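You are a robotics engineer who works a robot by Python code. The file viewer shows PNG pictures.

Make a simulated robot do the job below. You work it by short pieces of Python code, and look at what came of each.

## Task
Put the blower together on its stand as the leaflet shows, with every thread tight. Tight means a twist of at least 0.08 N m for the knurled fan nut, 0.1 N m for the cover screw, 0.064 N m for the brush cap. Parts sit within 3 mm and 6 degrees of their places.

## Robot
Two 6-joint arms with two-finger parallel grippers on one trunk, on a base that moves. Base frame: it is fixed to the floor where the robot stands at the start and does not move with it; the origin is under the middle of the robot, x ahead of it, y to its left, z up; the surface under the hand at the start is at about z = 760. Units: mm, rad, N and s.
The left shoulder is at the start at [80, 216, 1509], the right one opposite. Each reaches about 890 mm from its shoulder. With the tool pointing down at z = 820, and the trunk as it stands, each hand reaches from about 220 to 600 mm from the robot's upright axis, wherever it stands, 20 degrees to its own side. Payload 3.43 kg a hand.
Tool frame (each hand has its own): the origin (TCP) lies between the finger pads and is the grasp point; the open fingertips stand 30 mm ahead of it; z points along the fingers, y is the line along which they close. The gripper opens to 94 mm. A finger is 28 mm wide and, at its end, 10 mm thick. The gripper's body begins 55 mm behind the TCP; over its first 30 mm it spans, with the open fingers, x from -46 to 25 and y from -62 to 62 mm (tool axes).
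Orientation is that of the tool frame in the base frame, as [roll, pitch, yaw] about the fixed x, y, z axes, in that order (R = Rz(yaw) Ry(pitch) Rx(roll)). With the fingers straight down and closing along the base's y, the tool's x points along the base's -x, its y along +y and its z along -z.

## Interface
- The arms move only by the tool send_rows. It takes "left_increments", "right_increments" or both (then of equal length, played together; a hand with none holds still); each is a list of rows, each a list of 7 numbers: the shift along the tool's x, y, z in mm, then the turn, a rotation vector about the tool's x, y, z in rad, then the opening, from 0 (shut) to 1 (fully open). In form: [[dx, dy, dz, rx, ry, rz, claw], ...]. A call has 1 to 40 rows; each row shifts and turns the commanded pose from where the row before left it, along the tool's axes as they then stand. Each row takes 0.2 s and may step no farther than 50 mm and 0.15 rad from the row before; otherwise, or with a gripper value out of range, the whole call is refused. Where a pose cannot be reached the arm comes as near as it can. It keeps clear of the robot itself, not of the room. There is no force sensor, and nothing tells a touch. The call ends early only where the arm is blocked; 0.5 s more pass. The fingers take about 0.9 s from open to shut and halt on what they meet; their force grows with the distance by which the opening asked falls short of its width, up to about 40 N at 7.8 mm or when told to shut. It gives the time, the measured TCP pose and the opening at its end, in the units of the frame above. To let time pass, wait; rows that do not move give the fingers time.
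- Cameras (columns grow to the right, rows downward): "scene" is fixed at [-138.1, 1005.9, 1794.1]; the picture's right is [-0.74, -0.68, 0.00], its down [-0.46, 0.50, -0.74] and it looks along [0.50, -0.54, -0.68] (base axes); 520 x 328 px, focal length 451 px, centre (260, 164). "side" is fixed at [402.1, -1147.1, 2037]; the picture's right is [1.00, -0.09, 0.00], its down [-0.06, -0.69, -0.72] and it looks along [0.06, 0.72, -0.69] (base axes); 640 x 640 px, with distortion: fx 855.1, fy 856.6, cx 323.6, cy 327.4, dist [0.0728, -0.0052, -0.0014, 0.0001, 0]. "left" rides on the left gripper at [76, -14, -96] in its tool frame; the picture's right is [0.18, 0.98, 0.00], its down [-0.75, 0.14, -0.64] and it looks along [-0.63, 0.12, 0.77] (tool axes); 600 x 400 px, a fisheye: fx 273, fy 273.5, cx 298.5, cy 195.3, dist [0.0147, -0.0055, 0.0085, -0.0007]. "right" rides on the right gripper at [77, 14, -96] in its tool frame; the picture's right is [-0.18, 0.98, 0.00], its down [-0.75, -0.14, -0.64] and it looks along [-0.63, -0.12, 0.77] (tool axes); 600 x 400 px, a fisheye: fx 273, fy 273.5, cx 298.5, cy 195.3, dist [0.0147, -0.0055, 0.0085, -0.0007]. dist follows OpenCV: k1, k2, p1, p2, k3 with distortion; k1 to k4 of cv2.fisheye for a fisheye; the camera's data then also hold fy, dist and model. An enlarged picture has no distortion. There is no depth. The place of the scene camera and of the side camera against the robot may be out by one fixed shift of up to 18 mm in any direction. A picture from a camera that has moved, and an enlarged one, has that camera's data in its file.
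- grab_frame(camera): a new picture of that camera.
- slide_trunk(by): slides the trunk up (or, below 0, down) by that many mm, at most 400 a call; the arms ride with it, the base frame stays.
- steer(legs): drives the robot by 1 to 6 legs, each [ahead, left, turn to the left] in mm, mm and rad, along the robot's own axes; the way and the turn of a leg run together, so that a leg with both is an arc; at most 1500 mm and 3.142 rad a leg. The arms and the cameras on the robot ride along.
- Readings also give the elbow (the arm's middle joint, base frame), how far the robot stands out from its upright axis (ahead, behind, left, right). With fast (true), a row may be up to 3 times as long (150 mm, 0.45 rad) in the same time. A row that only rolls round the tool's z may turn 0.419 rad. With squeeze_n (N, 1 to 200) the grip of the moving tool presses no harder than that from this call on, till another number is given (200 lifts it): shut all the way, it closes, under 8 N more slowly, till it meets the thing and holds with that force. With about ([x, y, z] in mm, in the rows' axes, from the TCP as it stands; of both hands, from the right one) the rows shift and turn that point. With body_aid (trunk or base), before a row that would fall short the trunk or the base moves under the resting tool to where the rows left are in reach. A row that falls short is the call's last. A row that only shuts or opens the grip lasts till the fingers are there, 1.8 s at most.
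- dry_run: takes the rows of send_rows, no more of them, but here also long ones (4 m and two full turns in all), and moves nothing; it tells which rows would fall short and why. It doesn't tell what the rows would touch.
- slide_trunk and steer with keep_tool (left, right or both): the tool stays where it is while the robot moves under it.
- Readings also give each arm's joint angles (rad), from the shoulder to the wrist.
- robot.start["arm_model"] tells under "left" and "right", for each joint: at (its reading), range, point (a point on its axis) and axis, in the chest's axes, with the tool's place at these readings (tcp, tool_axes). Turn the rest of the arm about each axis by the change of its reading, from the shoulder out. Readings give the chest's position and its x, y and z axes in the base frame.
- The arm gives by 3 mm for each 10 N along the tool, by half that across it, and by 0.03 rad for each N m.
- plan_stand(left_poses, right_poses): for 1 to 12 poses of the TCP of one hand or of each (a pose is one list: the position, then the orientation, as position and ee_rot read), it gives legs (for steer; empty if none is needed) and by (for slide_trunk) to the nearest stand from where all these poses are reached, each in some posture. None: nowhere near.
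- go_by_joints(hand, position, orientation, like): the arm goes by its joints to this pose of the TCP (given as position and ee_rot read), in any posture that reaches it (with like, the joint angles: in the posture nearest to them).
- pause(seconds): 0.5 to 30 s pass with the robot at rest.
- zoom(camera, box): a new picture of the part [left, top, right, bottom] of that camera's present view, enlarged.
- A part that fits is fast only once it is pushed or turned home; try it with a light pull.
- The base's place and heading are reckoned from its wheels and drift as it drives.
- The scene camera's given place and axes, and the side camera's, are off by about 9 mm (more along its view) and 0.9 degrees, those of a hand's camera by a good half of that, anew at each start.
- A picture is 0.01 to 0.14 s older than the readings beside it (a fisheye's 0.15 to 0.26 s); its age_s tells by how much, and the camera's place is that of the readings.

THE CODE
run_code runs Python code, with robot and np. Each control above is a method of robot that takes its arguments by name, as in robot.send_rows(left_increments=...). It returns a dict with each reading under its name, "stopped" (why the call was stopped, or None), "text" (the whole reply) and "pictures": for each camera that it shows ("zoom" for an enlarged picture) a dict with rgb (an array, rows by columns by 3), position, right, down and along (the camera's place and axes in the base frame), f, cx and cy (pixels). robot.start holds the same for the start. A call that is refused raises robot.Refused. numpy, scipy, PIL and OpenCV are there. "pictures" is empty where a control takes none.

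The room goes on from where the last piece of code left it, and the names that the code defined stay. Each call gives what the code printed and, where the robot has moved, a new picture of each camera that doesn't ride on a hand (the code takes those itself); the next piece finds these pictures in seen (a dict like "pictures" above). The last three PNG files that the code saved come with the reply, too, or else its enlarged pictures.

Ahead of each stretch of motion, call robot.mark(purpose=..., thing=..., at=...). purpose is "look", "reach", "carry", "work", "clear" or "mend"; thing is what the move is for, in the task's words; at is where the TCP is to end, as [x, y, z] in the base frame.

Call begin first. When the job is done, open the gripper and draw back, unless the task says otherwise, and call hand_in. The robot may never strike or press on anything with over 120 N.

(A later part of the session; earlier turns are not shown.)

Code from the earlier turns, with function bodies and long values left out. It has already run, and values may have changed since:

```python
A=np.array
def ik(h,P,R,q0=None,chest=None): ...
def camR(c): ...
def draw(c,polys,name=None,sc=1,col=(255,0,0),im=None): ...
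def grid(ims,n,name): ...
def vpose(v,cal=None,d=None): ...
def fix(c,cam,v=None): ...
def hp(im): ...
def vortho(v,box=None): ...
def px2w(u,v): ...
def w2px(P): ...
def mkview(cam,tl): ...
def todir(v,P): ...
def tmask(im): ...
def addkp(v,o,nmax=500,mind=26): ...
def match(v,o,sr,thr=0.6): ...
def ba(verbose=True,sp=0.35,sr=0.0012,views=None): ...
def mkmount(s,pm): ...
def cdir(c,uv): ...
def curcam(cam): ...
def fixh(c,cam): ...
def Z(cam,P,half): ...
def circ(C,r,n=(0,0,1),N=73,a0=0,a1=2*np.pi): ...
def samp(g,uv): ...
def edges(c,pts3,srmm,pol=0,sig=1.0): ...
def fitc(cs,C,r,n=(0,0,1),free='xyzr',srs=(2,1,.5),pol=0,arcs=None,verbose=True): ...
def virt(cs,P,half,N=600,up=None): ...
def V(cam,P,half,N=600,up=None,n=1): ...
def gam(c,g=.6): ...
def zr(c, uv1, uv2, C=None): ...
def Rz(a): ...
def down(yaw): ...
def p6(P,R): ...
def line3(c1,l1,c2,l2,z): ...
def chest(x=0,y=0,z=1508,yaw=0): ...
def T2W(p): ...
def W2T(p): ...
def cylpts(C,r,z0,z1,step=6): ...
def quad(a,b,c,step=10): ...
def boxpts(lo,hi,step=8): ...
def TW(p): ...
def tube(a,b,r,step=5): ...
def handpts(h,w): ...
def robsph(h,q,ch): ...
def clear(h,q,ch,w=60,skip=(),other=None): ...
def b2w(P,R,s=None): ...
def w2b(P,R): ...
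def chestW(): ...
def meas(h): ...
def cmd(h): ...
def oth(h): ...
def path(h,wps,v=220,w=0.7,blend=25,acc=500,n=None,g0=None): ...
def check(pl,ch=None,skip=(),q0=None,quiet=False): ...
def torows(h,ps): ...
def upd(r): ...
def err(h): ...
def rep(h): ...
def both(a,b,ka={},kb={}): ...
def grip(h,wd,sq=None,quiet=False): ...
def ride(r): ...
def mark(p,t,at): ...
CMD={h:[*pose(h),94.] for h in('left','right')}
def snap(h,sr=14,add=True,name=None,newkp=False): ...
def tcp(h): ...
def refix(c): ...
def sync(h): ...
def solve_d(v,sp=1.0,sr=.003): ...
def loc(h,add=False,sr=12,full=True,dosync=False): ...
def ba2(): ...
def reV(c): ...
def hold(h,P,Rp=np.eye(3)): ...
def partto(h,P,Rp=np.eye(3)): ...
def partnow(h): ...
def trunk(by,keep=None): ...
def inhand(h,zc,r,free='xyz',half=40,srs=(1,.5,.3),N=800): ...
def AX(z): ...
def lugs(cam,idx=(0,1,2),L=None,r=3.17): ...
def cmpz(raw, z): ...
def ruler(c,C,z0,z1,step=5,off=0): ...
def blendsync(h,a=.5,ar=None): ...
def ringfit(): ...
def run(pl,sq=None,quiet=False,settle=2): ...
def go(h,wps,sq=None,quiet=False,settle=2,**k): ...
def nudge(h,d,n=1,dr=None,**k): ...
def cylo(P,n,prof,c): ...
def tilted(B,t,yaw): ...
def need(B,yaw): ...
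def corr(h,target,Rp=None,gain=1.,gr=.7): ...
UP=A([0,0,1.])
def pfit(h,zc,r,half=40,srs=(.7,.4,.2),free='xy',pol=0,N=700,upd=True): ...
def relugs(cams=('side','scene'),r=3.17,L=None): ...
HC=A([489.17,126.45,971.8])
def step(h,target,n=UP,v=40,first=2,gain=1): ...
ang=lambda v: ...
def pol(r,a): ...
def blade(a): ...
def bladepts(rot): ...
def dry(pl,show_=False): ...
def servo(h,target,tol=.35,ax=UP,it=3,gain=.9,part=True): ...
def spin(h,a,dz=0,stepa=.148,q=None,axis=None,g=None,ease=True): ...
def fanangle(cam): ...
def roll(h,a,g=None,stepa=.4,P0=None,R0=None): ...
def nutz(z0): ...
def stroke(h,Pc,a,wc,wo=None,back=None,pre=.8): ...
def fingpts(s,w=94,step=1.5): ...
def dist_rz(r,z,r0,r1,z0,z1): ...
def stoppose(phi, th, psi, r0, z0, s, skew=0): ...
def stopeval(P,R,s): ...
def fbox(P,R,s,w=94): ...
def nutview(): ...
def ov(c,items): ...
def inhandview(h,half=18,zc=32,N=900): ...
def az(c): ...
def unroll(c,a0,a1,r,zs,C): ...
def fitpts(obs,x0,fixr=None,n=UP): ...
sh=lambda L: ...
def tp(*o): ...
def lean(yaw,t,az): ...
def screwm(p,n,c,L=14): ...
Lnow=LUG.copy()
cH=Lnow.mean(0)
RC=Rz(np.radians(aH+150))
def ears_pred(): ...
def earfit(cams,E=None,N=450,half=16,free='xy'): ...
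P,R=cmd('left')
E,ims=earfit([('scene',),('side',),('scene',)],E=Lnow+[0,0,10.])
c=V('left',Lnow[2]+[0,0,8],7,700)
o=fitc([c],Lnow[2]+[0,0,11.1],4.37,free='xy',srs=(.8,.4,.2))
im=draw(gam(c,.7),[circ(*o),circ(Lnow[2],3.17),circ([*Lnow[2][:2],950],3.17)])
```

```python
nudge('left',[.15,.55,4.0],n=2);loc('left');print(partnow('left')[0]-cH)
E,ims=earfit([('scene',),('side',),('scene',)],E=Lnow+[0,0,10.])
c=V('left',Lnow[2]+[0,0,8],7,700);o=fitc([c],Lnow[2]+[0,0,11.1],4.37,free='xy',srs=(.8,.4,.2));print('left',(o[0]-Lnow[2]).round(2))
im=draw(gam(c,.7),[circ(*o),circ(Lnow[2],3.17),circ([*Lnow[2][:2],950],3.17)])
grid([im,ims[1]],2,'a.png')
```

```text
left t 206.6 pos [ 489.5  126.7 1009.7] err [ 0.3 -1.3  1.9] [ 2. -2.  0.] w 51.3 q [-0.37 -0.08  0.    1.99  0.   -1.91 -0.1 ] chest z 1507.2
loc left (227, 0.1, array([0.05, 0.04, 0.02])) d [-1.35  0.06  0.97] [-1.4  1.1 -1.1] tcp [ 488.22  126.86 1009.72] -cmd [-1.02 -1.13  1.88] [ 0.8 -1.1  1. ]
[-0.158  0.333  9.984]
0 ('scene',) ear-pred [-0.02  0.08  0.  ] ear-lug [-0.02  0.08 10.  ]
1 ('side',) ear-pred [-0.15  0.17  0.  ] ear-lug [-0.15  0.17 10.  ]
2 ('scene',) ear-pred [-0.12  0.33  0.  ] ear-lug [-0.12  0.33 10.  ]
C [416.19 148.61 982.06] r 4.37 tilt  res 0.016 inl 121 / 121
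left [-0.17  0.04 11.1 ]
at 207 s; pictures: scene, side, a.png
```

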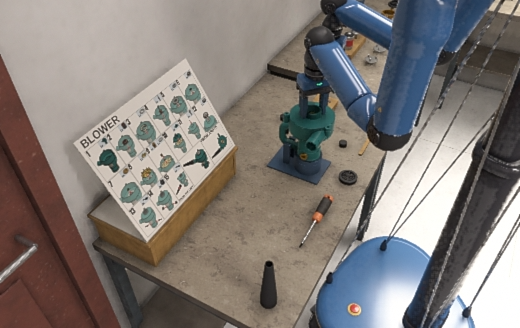

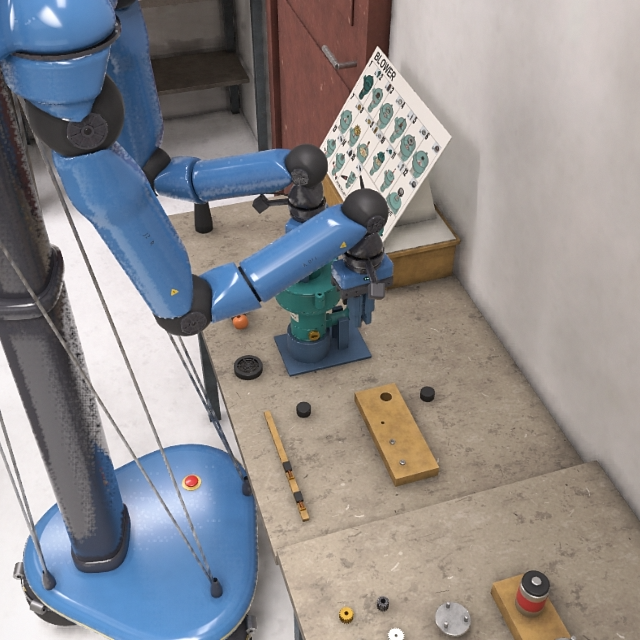

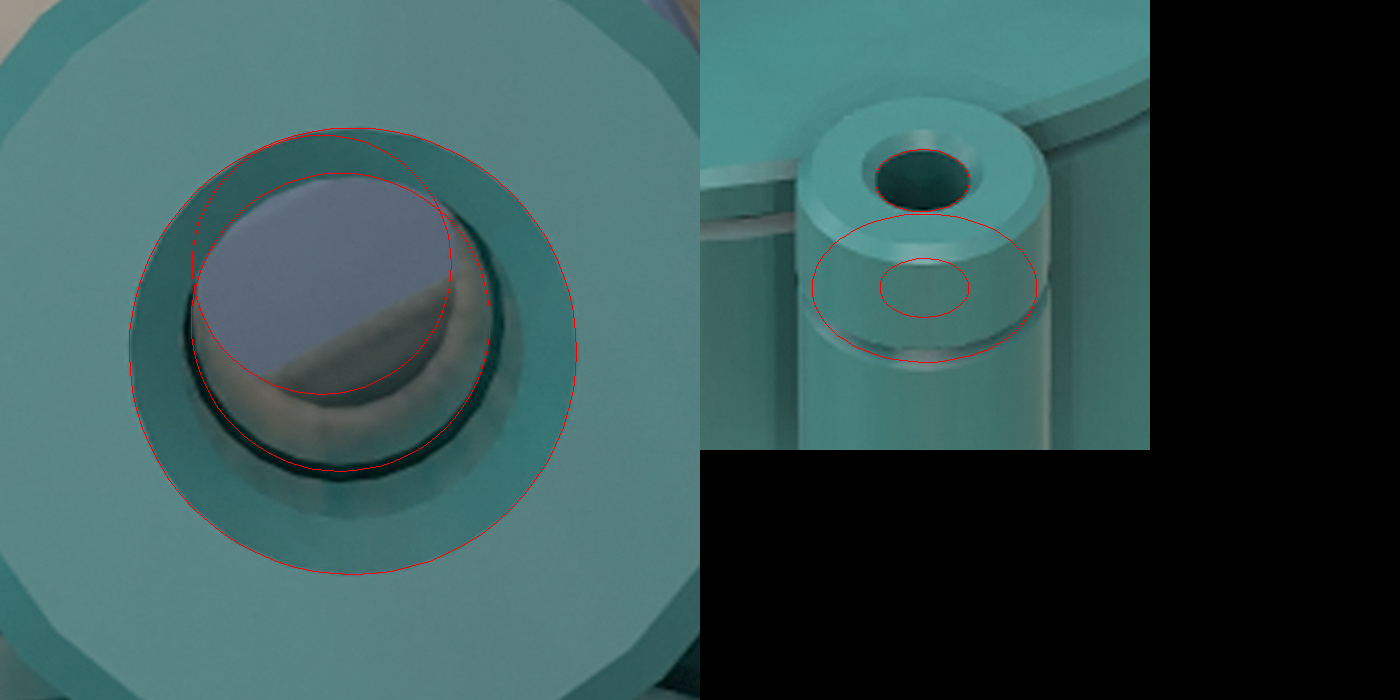

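```python
def occl(cam,pts,arms,ch=None):
    ch=ch or chestW();o=curcam(cam)['position'];res=[]
    S=[];Rr=[]
    for h,q,w in arms:
        c,r,P,R=robsph(h,q,ch);S+=list(c);Rr+=list(r*.85);H=handpts(h,w)[::7]@R.T+P;S+=list(H);Rr+=[3]*len(H)
    S=A(S);Rr=A(Rr)
    for p in pts:
        d=p-o;L=np.linalg.norm(d);d/=L;t=np.clip((S-o)@d,0,L-25);res.append(int((np.linalg.norm(o+t[:,None]*d-S,axis=1)-Rr).min()))
    return res
EH=Lnow+[-.08,.12,11.1]   # tops of the ear holes
ch=chestW()
qR3=[ik('right',e+[0,0,40],down(2.),None,ch)[0] for e in EH];print([q.round(2) for q in qR3])
for P in([520,340,1030],[480,380,1030],[560,330,1040],[400,430,1000],[250,540,1000],[330,480,900],[420,400,900],[450,400,850]):
    q,e=ik('left',A(P,float),down(-.47),None,ch)
    print(P,round(e,1),occl('scene',EH,[('left',q,70)]),{k:int(v) for k,v in clear('left',q,ch,70).items() if v<90},[int(clear('left',q,ch,70,(),('right',qq,20))['other']) for qq in qR3])
```

```text
[array([-0.8 ,  0.45,  0.  ,  1.33,  0.  , -1.78, -1.2 ]), array([-0.65,  0.14,  0.  ,  1.78,  0.  , -1.92, -1.35]), array([-0.98,  0.16,  0.  ,  1.75,  0.  , -1.91, -1.02])]
[520, 340, 1030] 0.0 [9, -27, -13] {} [32, 144, 48]
[480, 380, 1030] 0.0 [0, -25, -21] {} [85, 188, 76]
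[560, 330, 1040] 0.0 [16, -24, -14] {} [9, 136, 34]
[400, 430, 1000] 0.0 [-40, 1, -30] {} [165, 217, 104]
[250, 540, 1000] 0.0 [50, 67, 13] {'nozzle': 50} [170, 213, 107]
[330, 480, 900] 0.0 [65, 79, 21] {'nozzle': 68} [167, 206, 113]
[420, 400, 900] 0.0 [4, 40, -14] {} [141, 221, 93]
[450, 400, 850] 0.0 [29, 57, -3] {'table': 60} [131, 217, 88]
at 207 s; pictures: none, as the robot has not moved
```

```python
mark('clear','cover',[370,450,900])
Pl,Rl=cmd('left')
a=path('left',[(None,None,66)],v=200)+[(Pl,Rl,70)]
CMD['left'][2]=70
a+=path('left',[(Pl+[0,0,26],None,None),([440,270,1025],None,None),([370,450,900],down(-.3),None)],v=220,blend=12)
CMD['left'][2]=46
run({'left':a[:7]},settle=0,quiet=True) if False else None
yS=3.48
P1,R1=partto('right',EH[1]+[0,0,14+5.5],Rz(yS-1.2))
b=path('right',[(P1+[0,0,1],R1,None),(P1,None,None)],v=120,blend=3)
b=[(*cmd('right'),CMD['right'][2])]*5+b
pl={'left':a,'right':b};check(pl);print(dry(pl)['text'][:200]);print([(p.round(0).tolist(),round(g)) for p,r,g in a[:8]],P1)
```

```text
left rows 15 ikerr (0.0, 17) margin (0.02, 5) dq 0.15 q [ 0.85 -0.22  0.    1.78 -0.   -1.56 -1.15] {'housing': (16, 2), 'shaft': (12, 0)}
right rows 18 ikerr (0.0, 17) margin (0.06, 5) dq 0.11 q [-0.65  0.14  0.    1.81 -0.   -1.95 -2.83] {'housing': (30, 13), 'shaft': (38, 17)}
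left hand would fall short: row 12, 13, 14, 15 (row 12: the arm would meet the robot's body; short by 28.0 mm and 0.017 rad; another posture of the arm reaches the last pose; with body_aid the robot l
[([489.0, 128.0, 1008.0], 56), ([489.0, 128.0, 1008.0], 66), ([489.0, 128.0, 1008.0], 70), ([489.0, 128.0, 1017.0], 70), ([486.0, 138.0, 1033.0], 70), ([472.0, 177.0, 1031.0], 70), ([459.0, 216.0, 1028.0], 70), ([445.0, 256.0, 1026.0], 70)] [ 506.68    52.652 1032.226]
at 207 s; pictures: scene, side
```

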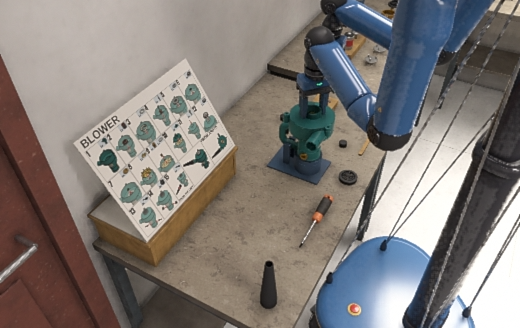

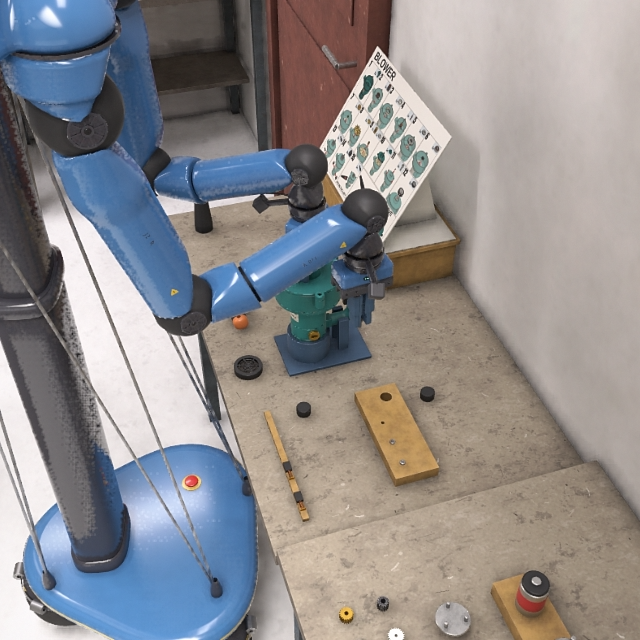

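```python
def leftaway(P,y=-.1):
    g=CMD['left'][2];a=path('left',[(None,None,66)],v=200)+[(Pl,Rl,70)];CMD['left'][2]=70
    a+=path('left',[(Pl+[0,0,29],None,None),([462,270,1030],None,None),(P,down(y),None)],v=220,blend=8);CMD['left'][2]=g;return a
for P in([420,500,900],[400,520,940],[420,470,870],[380,500,980],[440,470,860]):
    a=leftaway(P);q,e=ik('left',A(P,float),down(-.1),None,ch)
    print(P,occl('scene',EH,[('left',q,70)]),{k:int(v) for k,v in clear('left',q,ch,70).items() if v<90},dry({'left':a})['text'][:90])
```

```text
[420, 500, 900] [38, 62, 2] {'nozzle': 88} every row is in reach
[400, 520, 940] [29, 56, -2] {} every row is in reach
[420, 470, 870] [48, 69, 7] {'table': 80} every row is in reach
[380, 500, 980] [3, 39, -15] {} every row is in reach
[440, 470, 860] [44, 65, 4] {'table': 70} every row is in reach
at 207 s; pictures: scene, side
```

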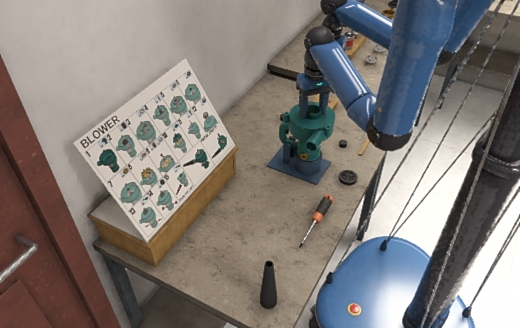

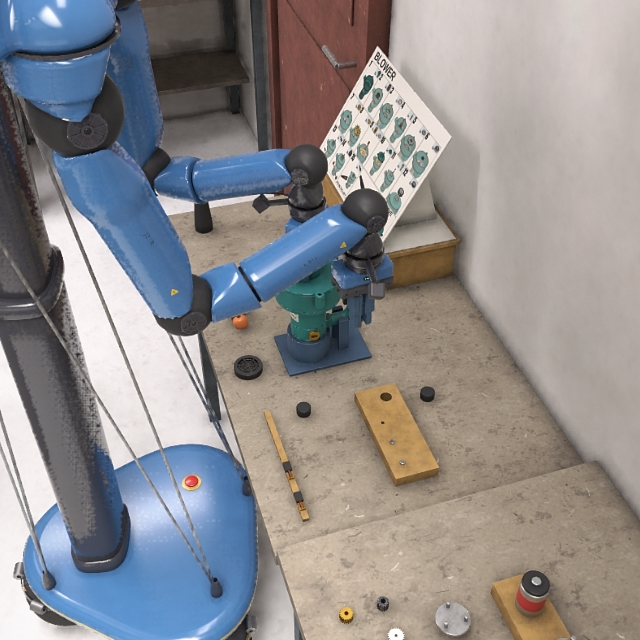

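```python
a=leftaway([420,470,875]);pl={'left':a,'right':b};check(pl)
mark('carry','cover screw',P1-[0,0,15])
run(pl);loc('right')
def earnow(i,cams=('right',),show_=None):
    cs_=[V(c,EH[i]+[0,0,5],16,600,up=None if c=='right' else [0,0,1]) for c in cams]
    o=fitc(cs_,EH[i],7.95,free='xy',srs=(1,.5,.25),verbose=False);print('ear',i,(o[0]-EH[i]).round(2));return o[0],cs_
e,cs_=earnow(1,('right','side','scene'))
p,R=partnow('right');print(p-e)
grid([draw(gam(c,.8),screwm(p,R[:,2],c)+[circ(e,7.95),circ(e,4.37)]) for c in cs_],3,'a.png')
```

```text
left rows 15 ikerr (0.0, 17) margin (0.01, 5) dq 0.15 q [ 0.78 -0.07  0.    1.56  0.   -1.49 -0.88] {'housing': (16, 2), 'shaft': (12, 0)}
right rows 18 ikerr (0.0, 17) margin (0.06, 5) dq 0.11 q [-0.65  0.14  0.    1.81 -0.   -1.95 -2.83] {'housing': (30, 13), 'shaft': (38, 17)}
left t 211.6 pos [419.4 469.2 874.2] err [-0.6 -0.8 -0.8] [-0. -8.  1.] w 70.5 q [ 0.78 -0.08  0.    1.56  0.01 -1.48 -0.88] chest z 1507.3
right t 211.6 pos [ 507.5   52.  1034.1] err [ 0.8 -0.6  1.9] [-1. -5.  1.] w 9.8 q [-0.65  0.14  0.    1.81 -0.   -1.95 -2.83] chest z 1507.3
loc right (311, 0.07, array([0.04, 0.04, 0.02])) d [ 1.02  0.46 -0.84] [-0.1 -0.3  2.4] tcp [ 506.63   53.75 1034.57] -cmd [-0.05  1.1   2.35] [ 0.4 -4.9  3. ]
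ear 1 [ 0.07 -0.03  0.  ]
[ 0.039  1.139 21.847]
at 212 s; pictures: scene, side, a.png
```

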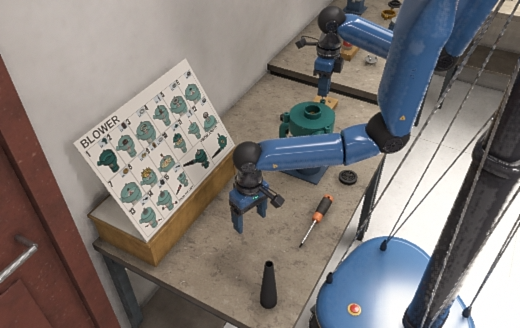

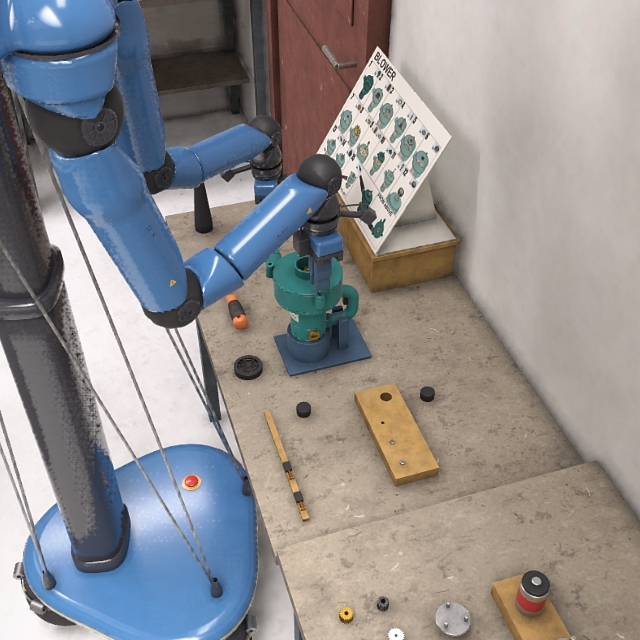

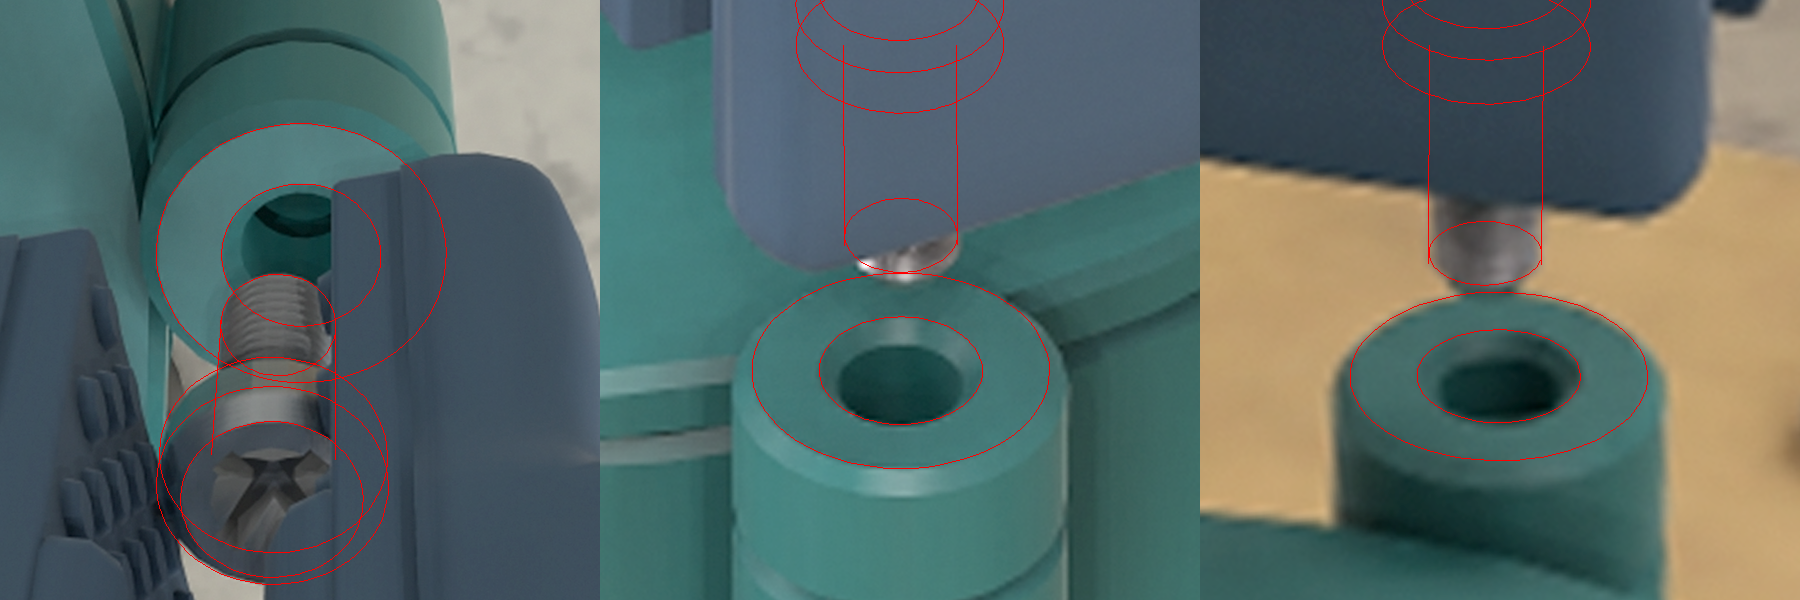

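```python
EH[1]=e
step('right',e+[0,0,14.8],UP,v=25,first=2);loc('right')
p,R=partnow('right');print(p-e)
cs_=[V(c,e+[0,0,5],16,600,up=None if c=='right' else [0,0,1]) for c in('right','side','scene')]
grid([draw(gam(c,.8),screwm(p,R[:,2],c)+[circ(e,7.95),circ(e,4.37)]) for c in cs_],3,'a.png')
```

```text
right t 212.5 pos [ 505.6   50.3 1026.7] err [-1.1 -1.3  1.5] [-1. -8.  1.] w 9.8 q [-0.65  0.14  0.    1.8  -0.   -1.93 -2.83] chest z 1507.3
loc right (280, 0.08, array([0.05, 0.04, 0.02])) d [ 0.09  1.07 -0.17] [ 0.8  0.2 -0.5] tcp [ 506.82   50.99 1026.82] -cmd [ 0.07 -0.53  1.64] [ 1.3 -6.8  0.8]
[ 0.173 -1.599 14.096]
at 213 s; pictures: scene, side, a.png
```

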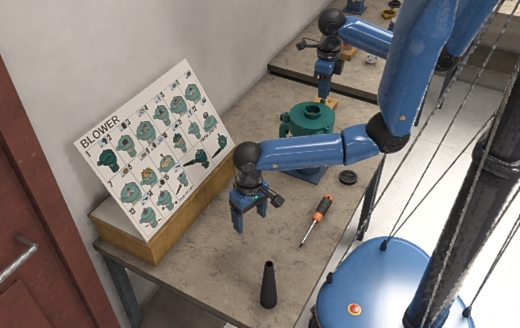

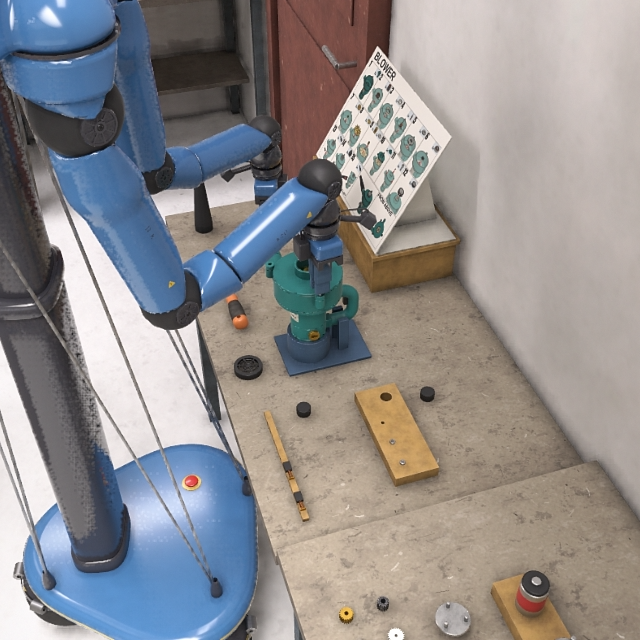

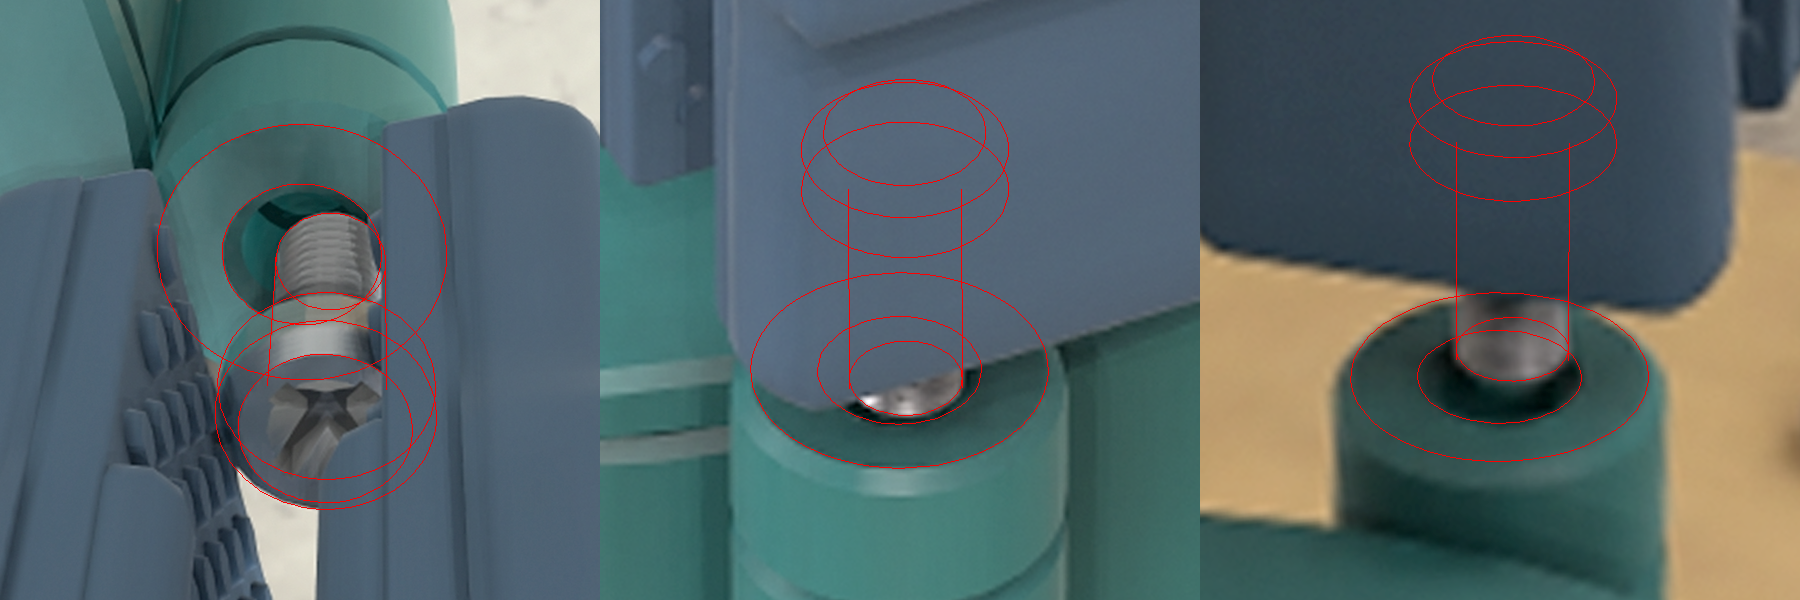

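```python
def tipoff(e):
    p,R=partnow('right');t=p-R[:,2]*14;print('tip off',(t-e).round(2),'head off',(p-e).round(2));return t-e
d=tipoff(e);nudge('right',[-d[0]*.8,-d[1]*.75,0]);loc('right');d=tipoff(e)
```

```text
tip off [ 0.22 -1.58  0.1 ] head off [ 0.17 -1.6  14.1 ]
right t 213.2 pos [ 505.8   51.6 1026.3] err [-0.8 -1.1  1.1] [-1. -8.  1.] w 9.8 q [-0.65  0.14  0.    1.8  -0.   -1.93 -2.83] chest z 1507.3
loc right (277, 0.08, array([0.05, 0.04, 0.02])) d [0.5  1.35 0.33] [-0.7 -0.4 -0.8] tcp [ 506.32   51.84 1026.7 ] -cmd [-0.25 -0.87  1.52] [ 1.4 -7.5  0.2]
tip off [-0.25 -0.72 -0.03] head off [-0.3  -0.74 13.97]
at 213 s; pictures: scene, side, 1213_zoom.png, 1214_zoom.png, 1215_zoom.png
```

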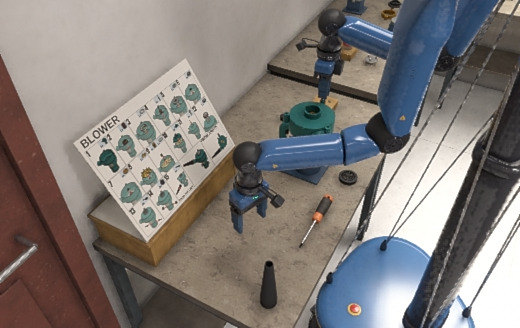

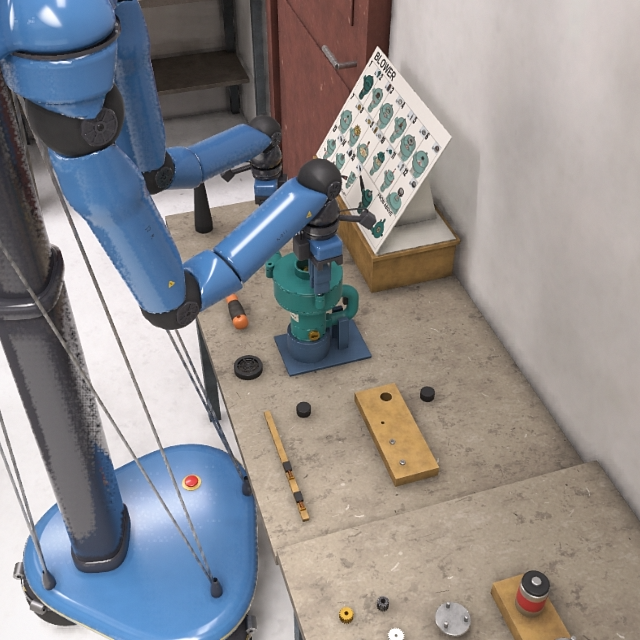

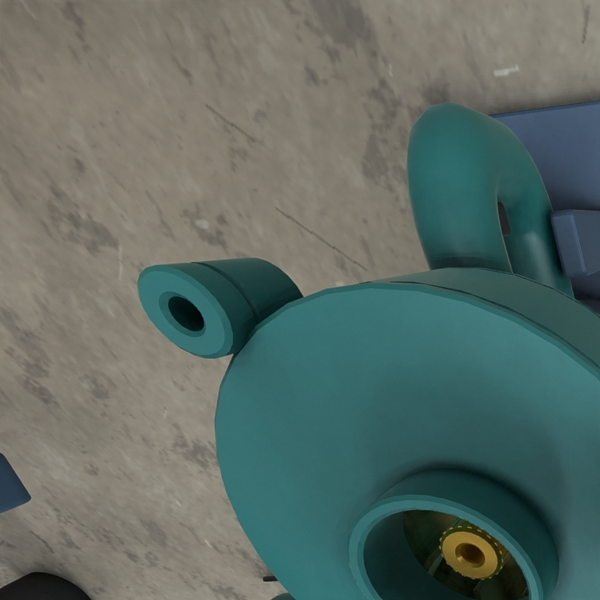

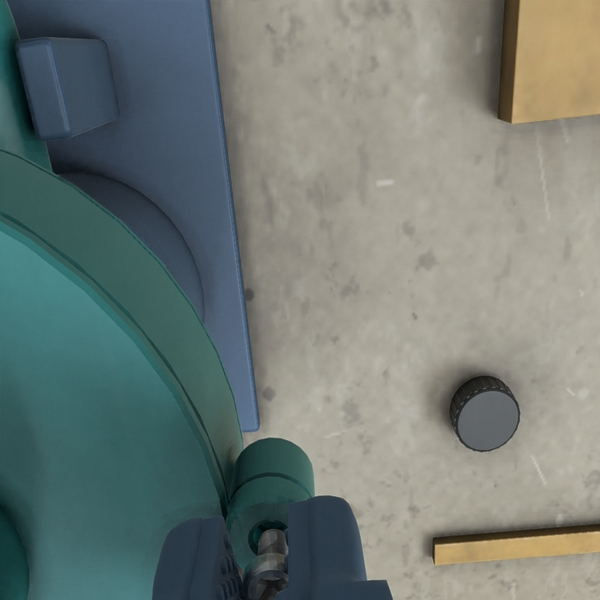

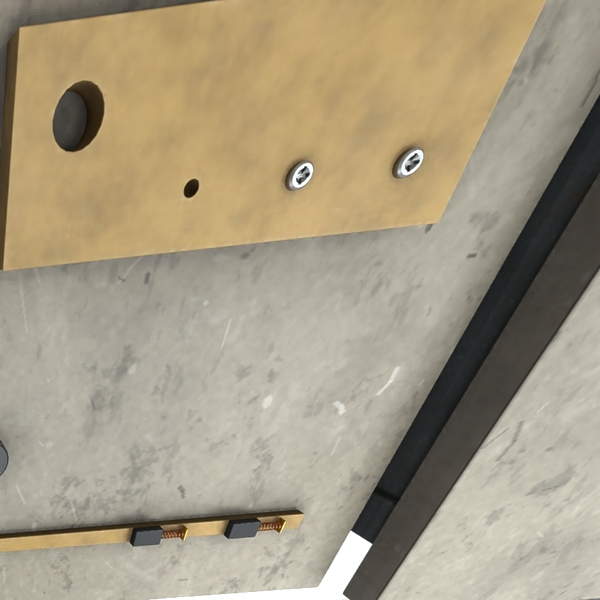

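```python
P,R=cmd('right');P=P+[.25,.75,0]
run({'right':[(P,R,5.5)]+[(P-[0,0,z],R,5.5) for z in(1,3,5)]});loc('right');d=tipoff(e)
def scview(e,cams=('right','side','scene')):
    p,R=partnow('right');cs_=[V(c,e+[0,0,3],16,600,up=None if c=='right' else [0,0,1]) for c in cams]
    grid([draw(gam(c,.8),screwm(p,R[:,2],c)[:3]+[circ(e,7.95)]) for c in cs_],3,'a.png');return cs_
cs_=scview(e)
```

```text
right t 214.5 pos [ 506.5   52.8 1021.8] err [-0.3 -0.6  1.6] [-1. -8.  1.] w 9.8 q [-0.65  0.14  0.    1.78 -0.   -1.92 -2.83] chest z 1507.3
loc right (280, 0.08, array([0.05, 0.04, 0.02])) d [-0.59 -1.5  -0.35] [-1.4 -0.7  1.2] tcp [ 506.45   52.97 1021.87] -cmd [-0.38 -0.49  1.69] [ 1.3 -7.   0.5]
tip off [-0.14  0.4  -4.86] head off [-0.19  0.38  9.14]
at 215 s; pictures: scene, side, a.png
```

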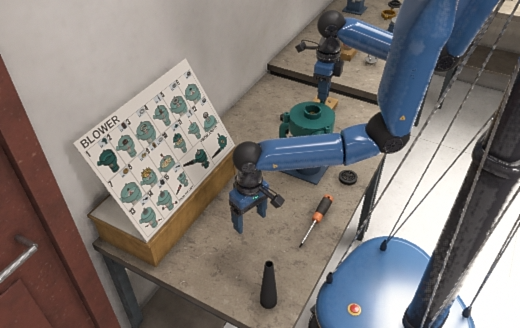

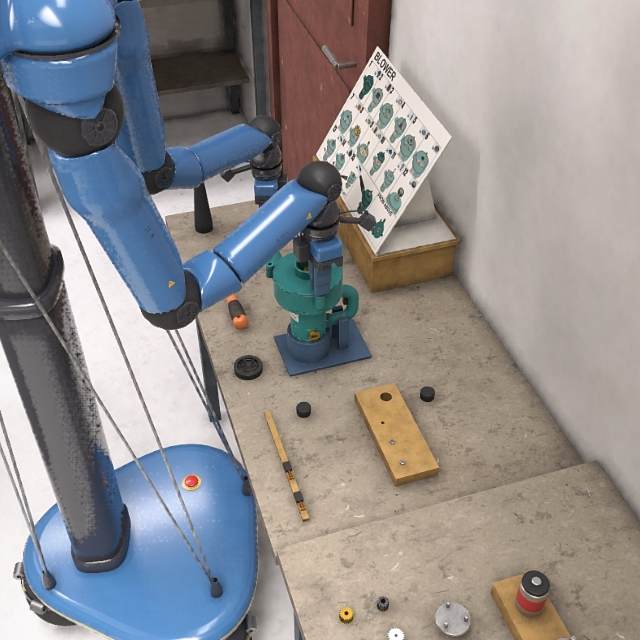

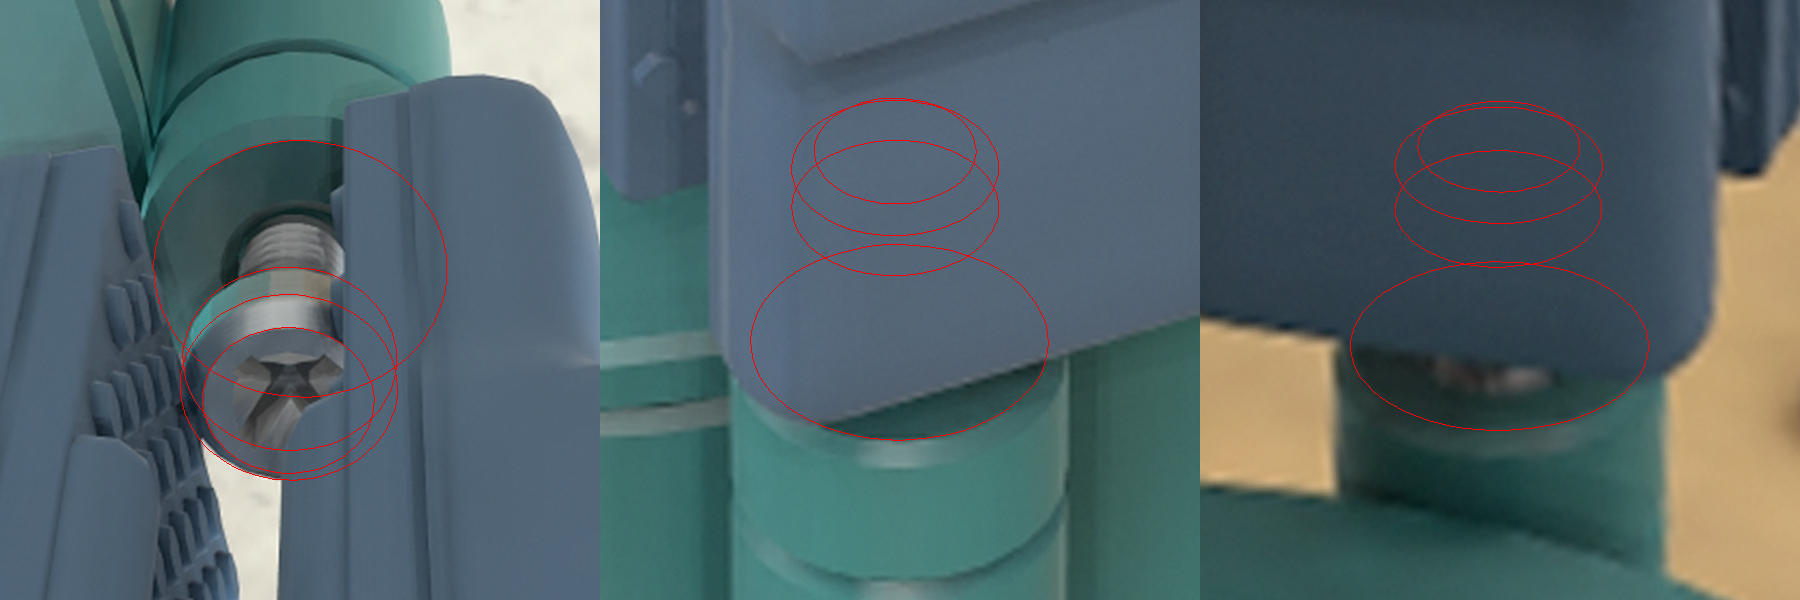

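```python
P,R=cmd('right');P=P+[.15,-.3,0]
run({'right':[(P-[0,0,z],R,5.5) for z in(1.5,3.5,5.5,6.6)]});loc('right');d=tipoff(e);cs_=scview(e)
```

```text
right t 215.8 pos [ 506.8   52.  1017.4] err [-0.2 -1.1  3.8] [-1. -8.  1.] w 9.8 q [-0.65  0.13  0.    1.77 -0.   -1.9  -2.83] chest z 1507.3
loc right (262, 0.07, array([0.05, 0.04, 0.02])) d [ 1.41 -0.56  0.78] [0.2 0.3 0.9] tcp [ 506.62   52.56 1016.57] -cmd [-0.35 -0.6   2.99] [ 1.4 -7.9  0.3]
tip off [  0.07  -0.01 -10.16] head off [ 0.01 -0.02  3.84]
at 216 s; pictures: scene, side, a.png
```

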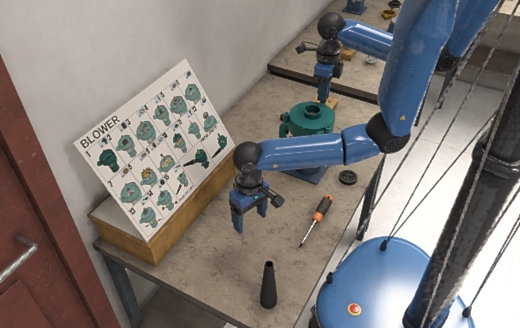

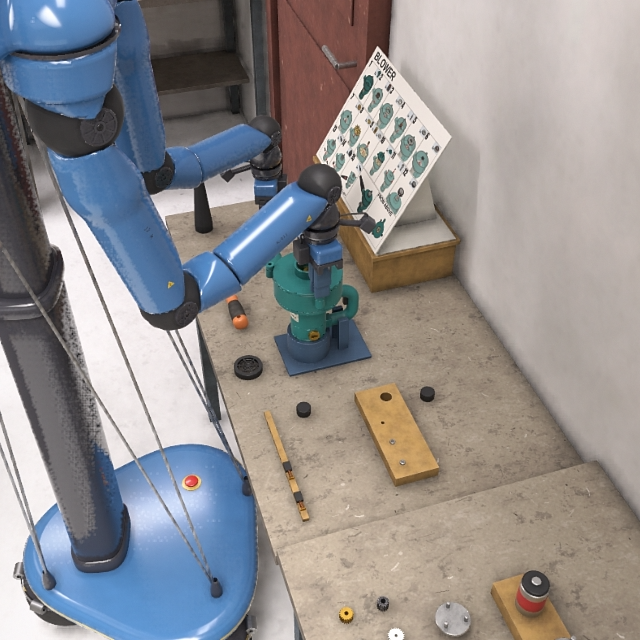

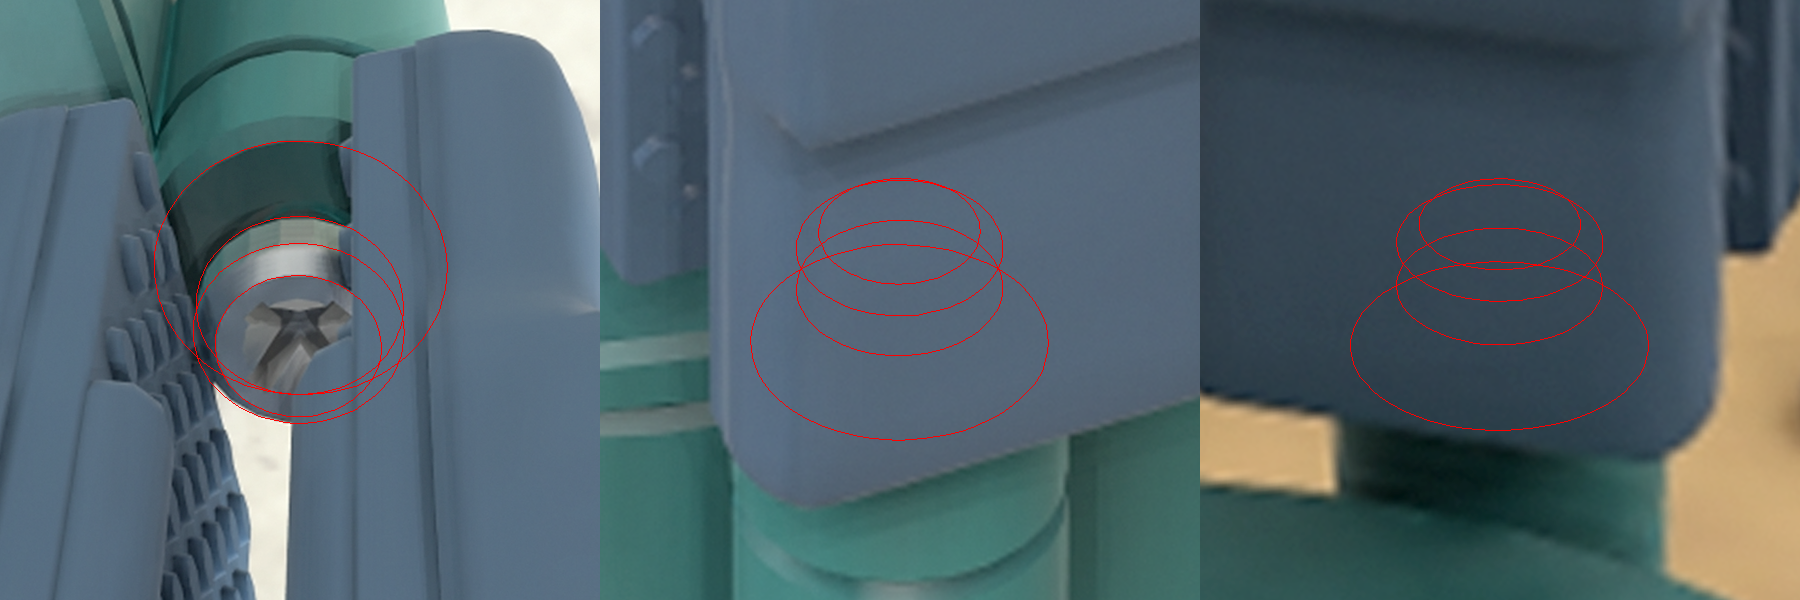

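```python
mark('work','cover screw',cmd('right')[0])
P,R=cmd('right');Ps=P+[0,0,-.6]
pl={'right':[(Ps,R,5.5)]+roll('right',5.68,P0=Ps,R0=R)};check(pl)
run(pl);loc('right');d=tipoff(e)
def headfit(e,z0,show_=True):
    "height of the screw head's top over the ear top, from the right camera, with the head taken on the ear's axis"
    c=V('right',e+[0,0,3],12,600);oe=fitc([c],e,7.95,free='xy',srs=(1,.5,.25),verbose=False)
    oh=fitc([c],oe[0]+[0,0,z0+4],4.3,free='z',srs=(.8,.4,.2),verbose=False);oh2=fitc([c],oh[0],4.3,free='xy',srs=(.4,.2),verbose=False)
    p,R=tcp('right');print('ear moved',(oe[0]-e).round(2),'gap',round(oh[0][2]-e[2]-4,2),'side',(oh2[0]-oh[0]).round(2),'head in tool',(R.T@(oh2[0]-[0,0,4]-p)).round(2))
    return draw(gam(c,.8),[circ(*oe),circ(*oh)])
cs_=[headfit(e,d[2]+14)]+[V(c,e+[0,0,3],16,600,up=[0,0,1]) for c in('side','scene')];grid(cs_,3,'a.png')
```

```text
right rows 17 ikerr (0.0, 16) margin (0.12, 5) dq 0.38 q [-0.65  0.14  0.    1.75  0.   -1.89  2.85] {'housing': (10, 0), 'shaft': (18, 2)}
right t 219.7 pos [ 507.    52.2 1015.7] err [ 0.  -0.9  2.7] [-2. -4. -2.] w 9.8 q [-0.65  0.13  0.    1.76 -0.   -1.9   2.85] chest z 1507.3
loc right (120, 0.12, array([0.14, 0.07, 0.05])) d [ 2.49  1.26 -0.41] [ 4.1  3.2 12.2] tcp [ 507.34   52.92 1015.48] -cmd [ 0.37 -0.24  2.5 ] [ 2.2 -0.3  9.5]
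tip off [  0.56   0.12 -11.25] head off [0.6  0.1  2.75]
ear moved [0.21 0.21 0.  ] gap 2.37 side [ 0.11 -0.29  0.  ] head in tool [-0.75 -0.24 31.29]
at 220 s; pictures: scene, side, a.png
```

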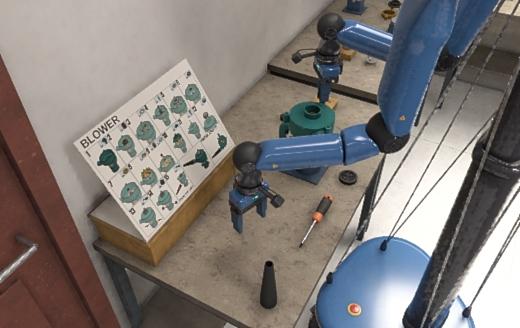

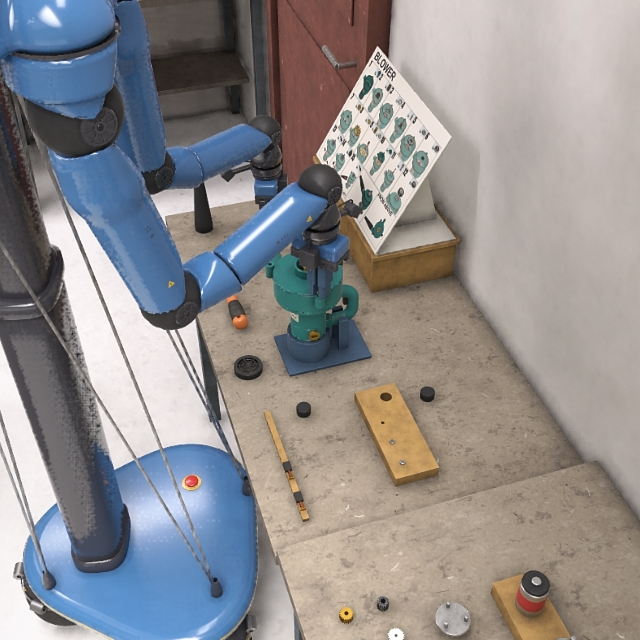

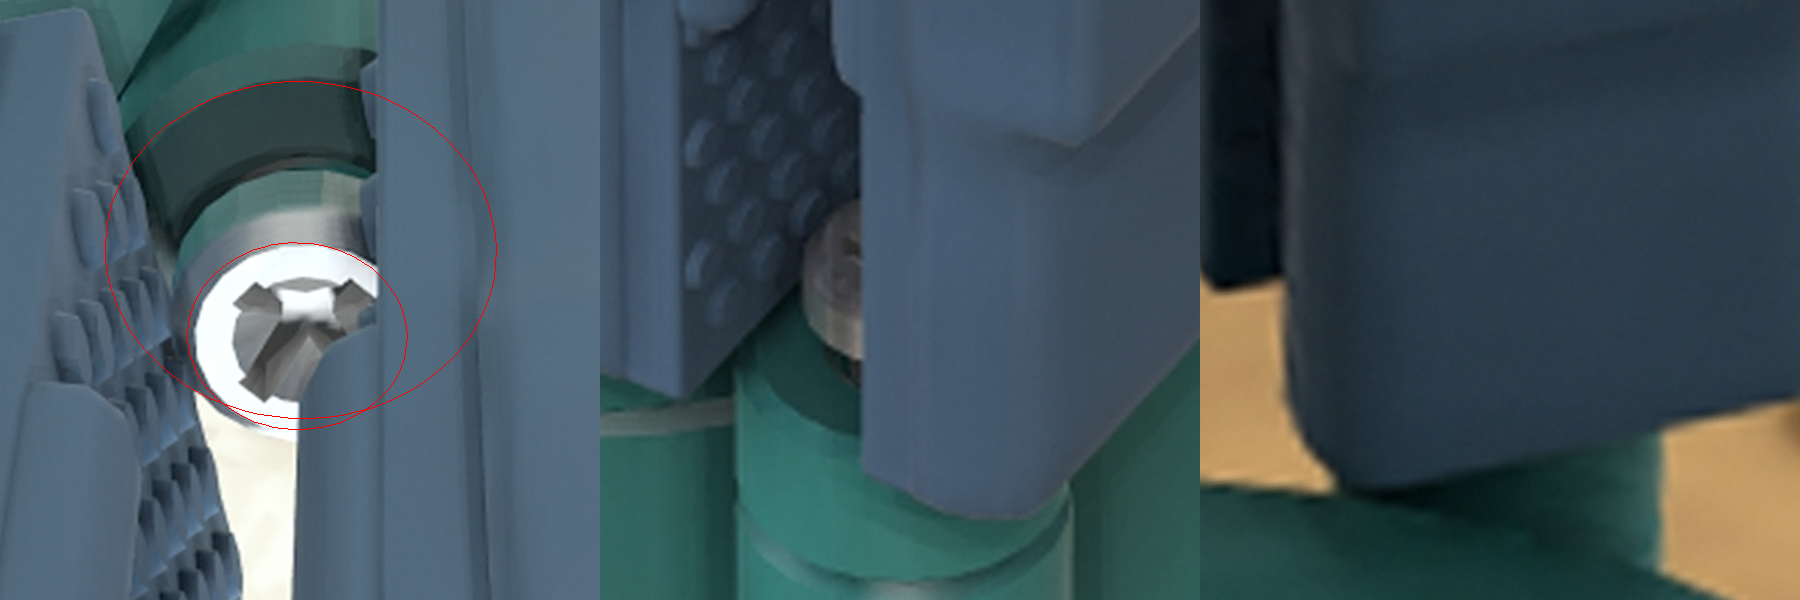

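```python
def strokes(h,P,a,back,wc,wo,R=None):
    R=cmd(h)[1] if R is None else R;ps=[]
    if back:
        ps=[(cmd(h)[0],R,wo),(P,R,wo)]+roll(h,-back,wo,P0=P,R0=R);R=ps[-1][1]
    ps+=[(P,R,wc),(P,R,wc)]
    return ps+roll(h,a,wc,P0=P,R0=R)
Ps=cmd('right')[0]+[-.2,0,-.5];print(Ps)
for k in range(2):
    run({'right':strokes('right',Ps,5.68,5.68,5.5,16)});loc('right');d=tipoff(e)
    cs_=[headfit(e,2.75-.9*(k+1))]+[V(c,e+[0,0,3],16,600,up=[0,0,1]) for c in('side','scene')]
grid(cs_,3,'a.png')
```

```text
[ 506.772   53.159 1012.478]
right t 229.3 pos [ 505.9   53.4 1013.3] err [-0.9  0.3  0.8] [-4. -1.  3.] w 9.9 q [-0.66  0.13  0.    1.76 -0.   -1.9   2.85] chest z 1507.5
loc right (223, 0.16, array([0.06, 0.04, 0.05])) d [ 2.25  0.39 -1.07] [0.5 0.5 0.2] tcp [ 507.09   53.72 1013.06] -cmd [0.32 0.56 0.58] [-3.7 -0.9  2.9]
tip off [  0.34   0.65 -13.66] head off [0.37 0.72 0.34]
ear moved [0.37 0.27 0.  ] gap 2.19 side [-0.19  0.29  0.  ] head in tool [-0.69 -0.17 29.06]
right t 238.3 pos [ 506.2   53.2 1014.5] err [-0.6  0.1  2. ] [ 6. -7. -4.] w 9.5 q [-0.65  0.13  0.    1.77  0.   -1.89  2.86] chest z 1507.6
loc right (210, 0.17, array([0.06, 0.05, 0.04])) d [ 1.19  0.52 -1.8 ] [1.  0.1 6.3] tcp [ 507.22   53.38 1015.09] -cmd [0.45 0.22 2.61] [ 6.1 -5.6  3.1]
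tip off [  0.68   0.76 -11.64] head off [0.64 0.69 2.36]
ear moved [ 0.3  -0.62  0.  ] gap 0.87 side [-0.36  0.49  0.  ] head in tool [-1.54 -0.21 32.4 ]
at 238 s; pictures: scene, side, a.png
```

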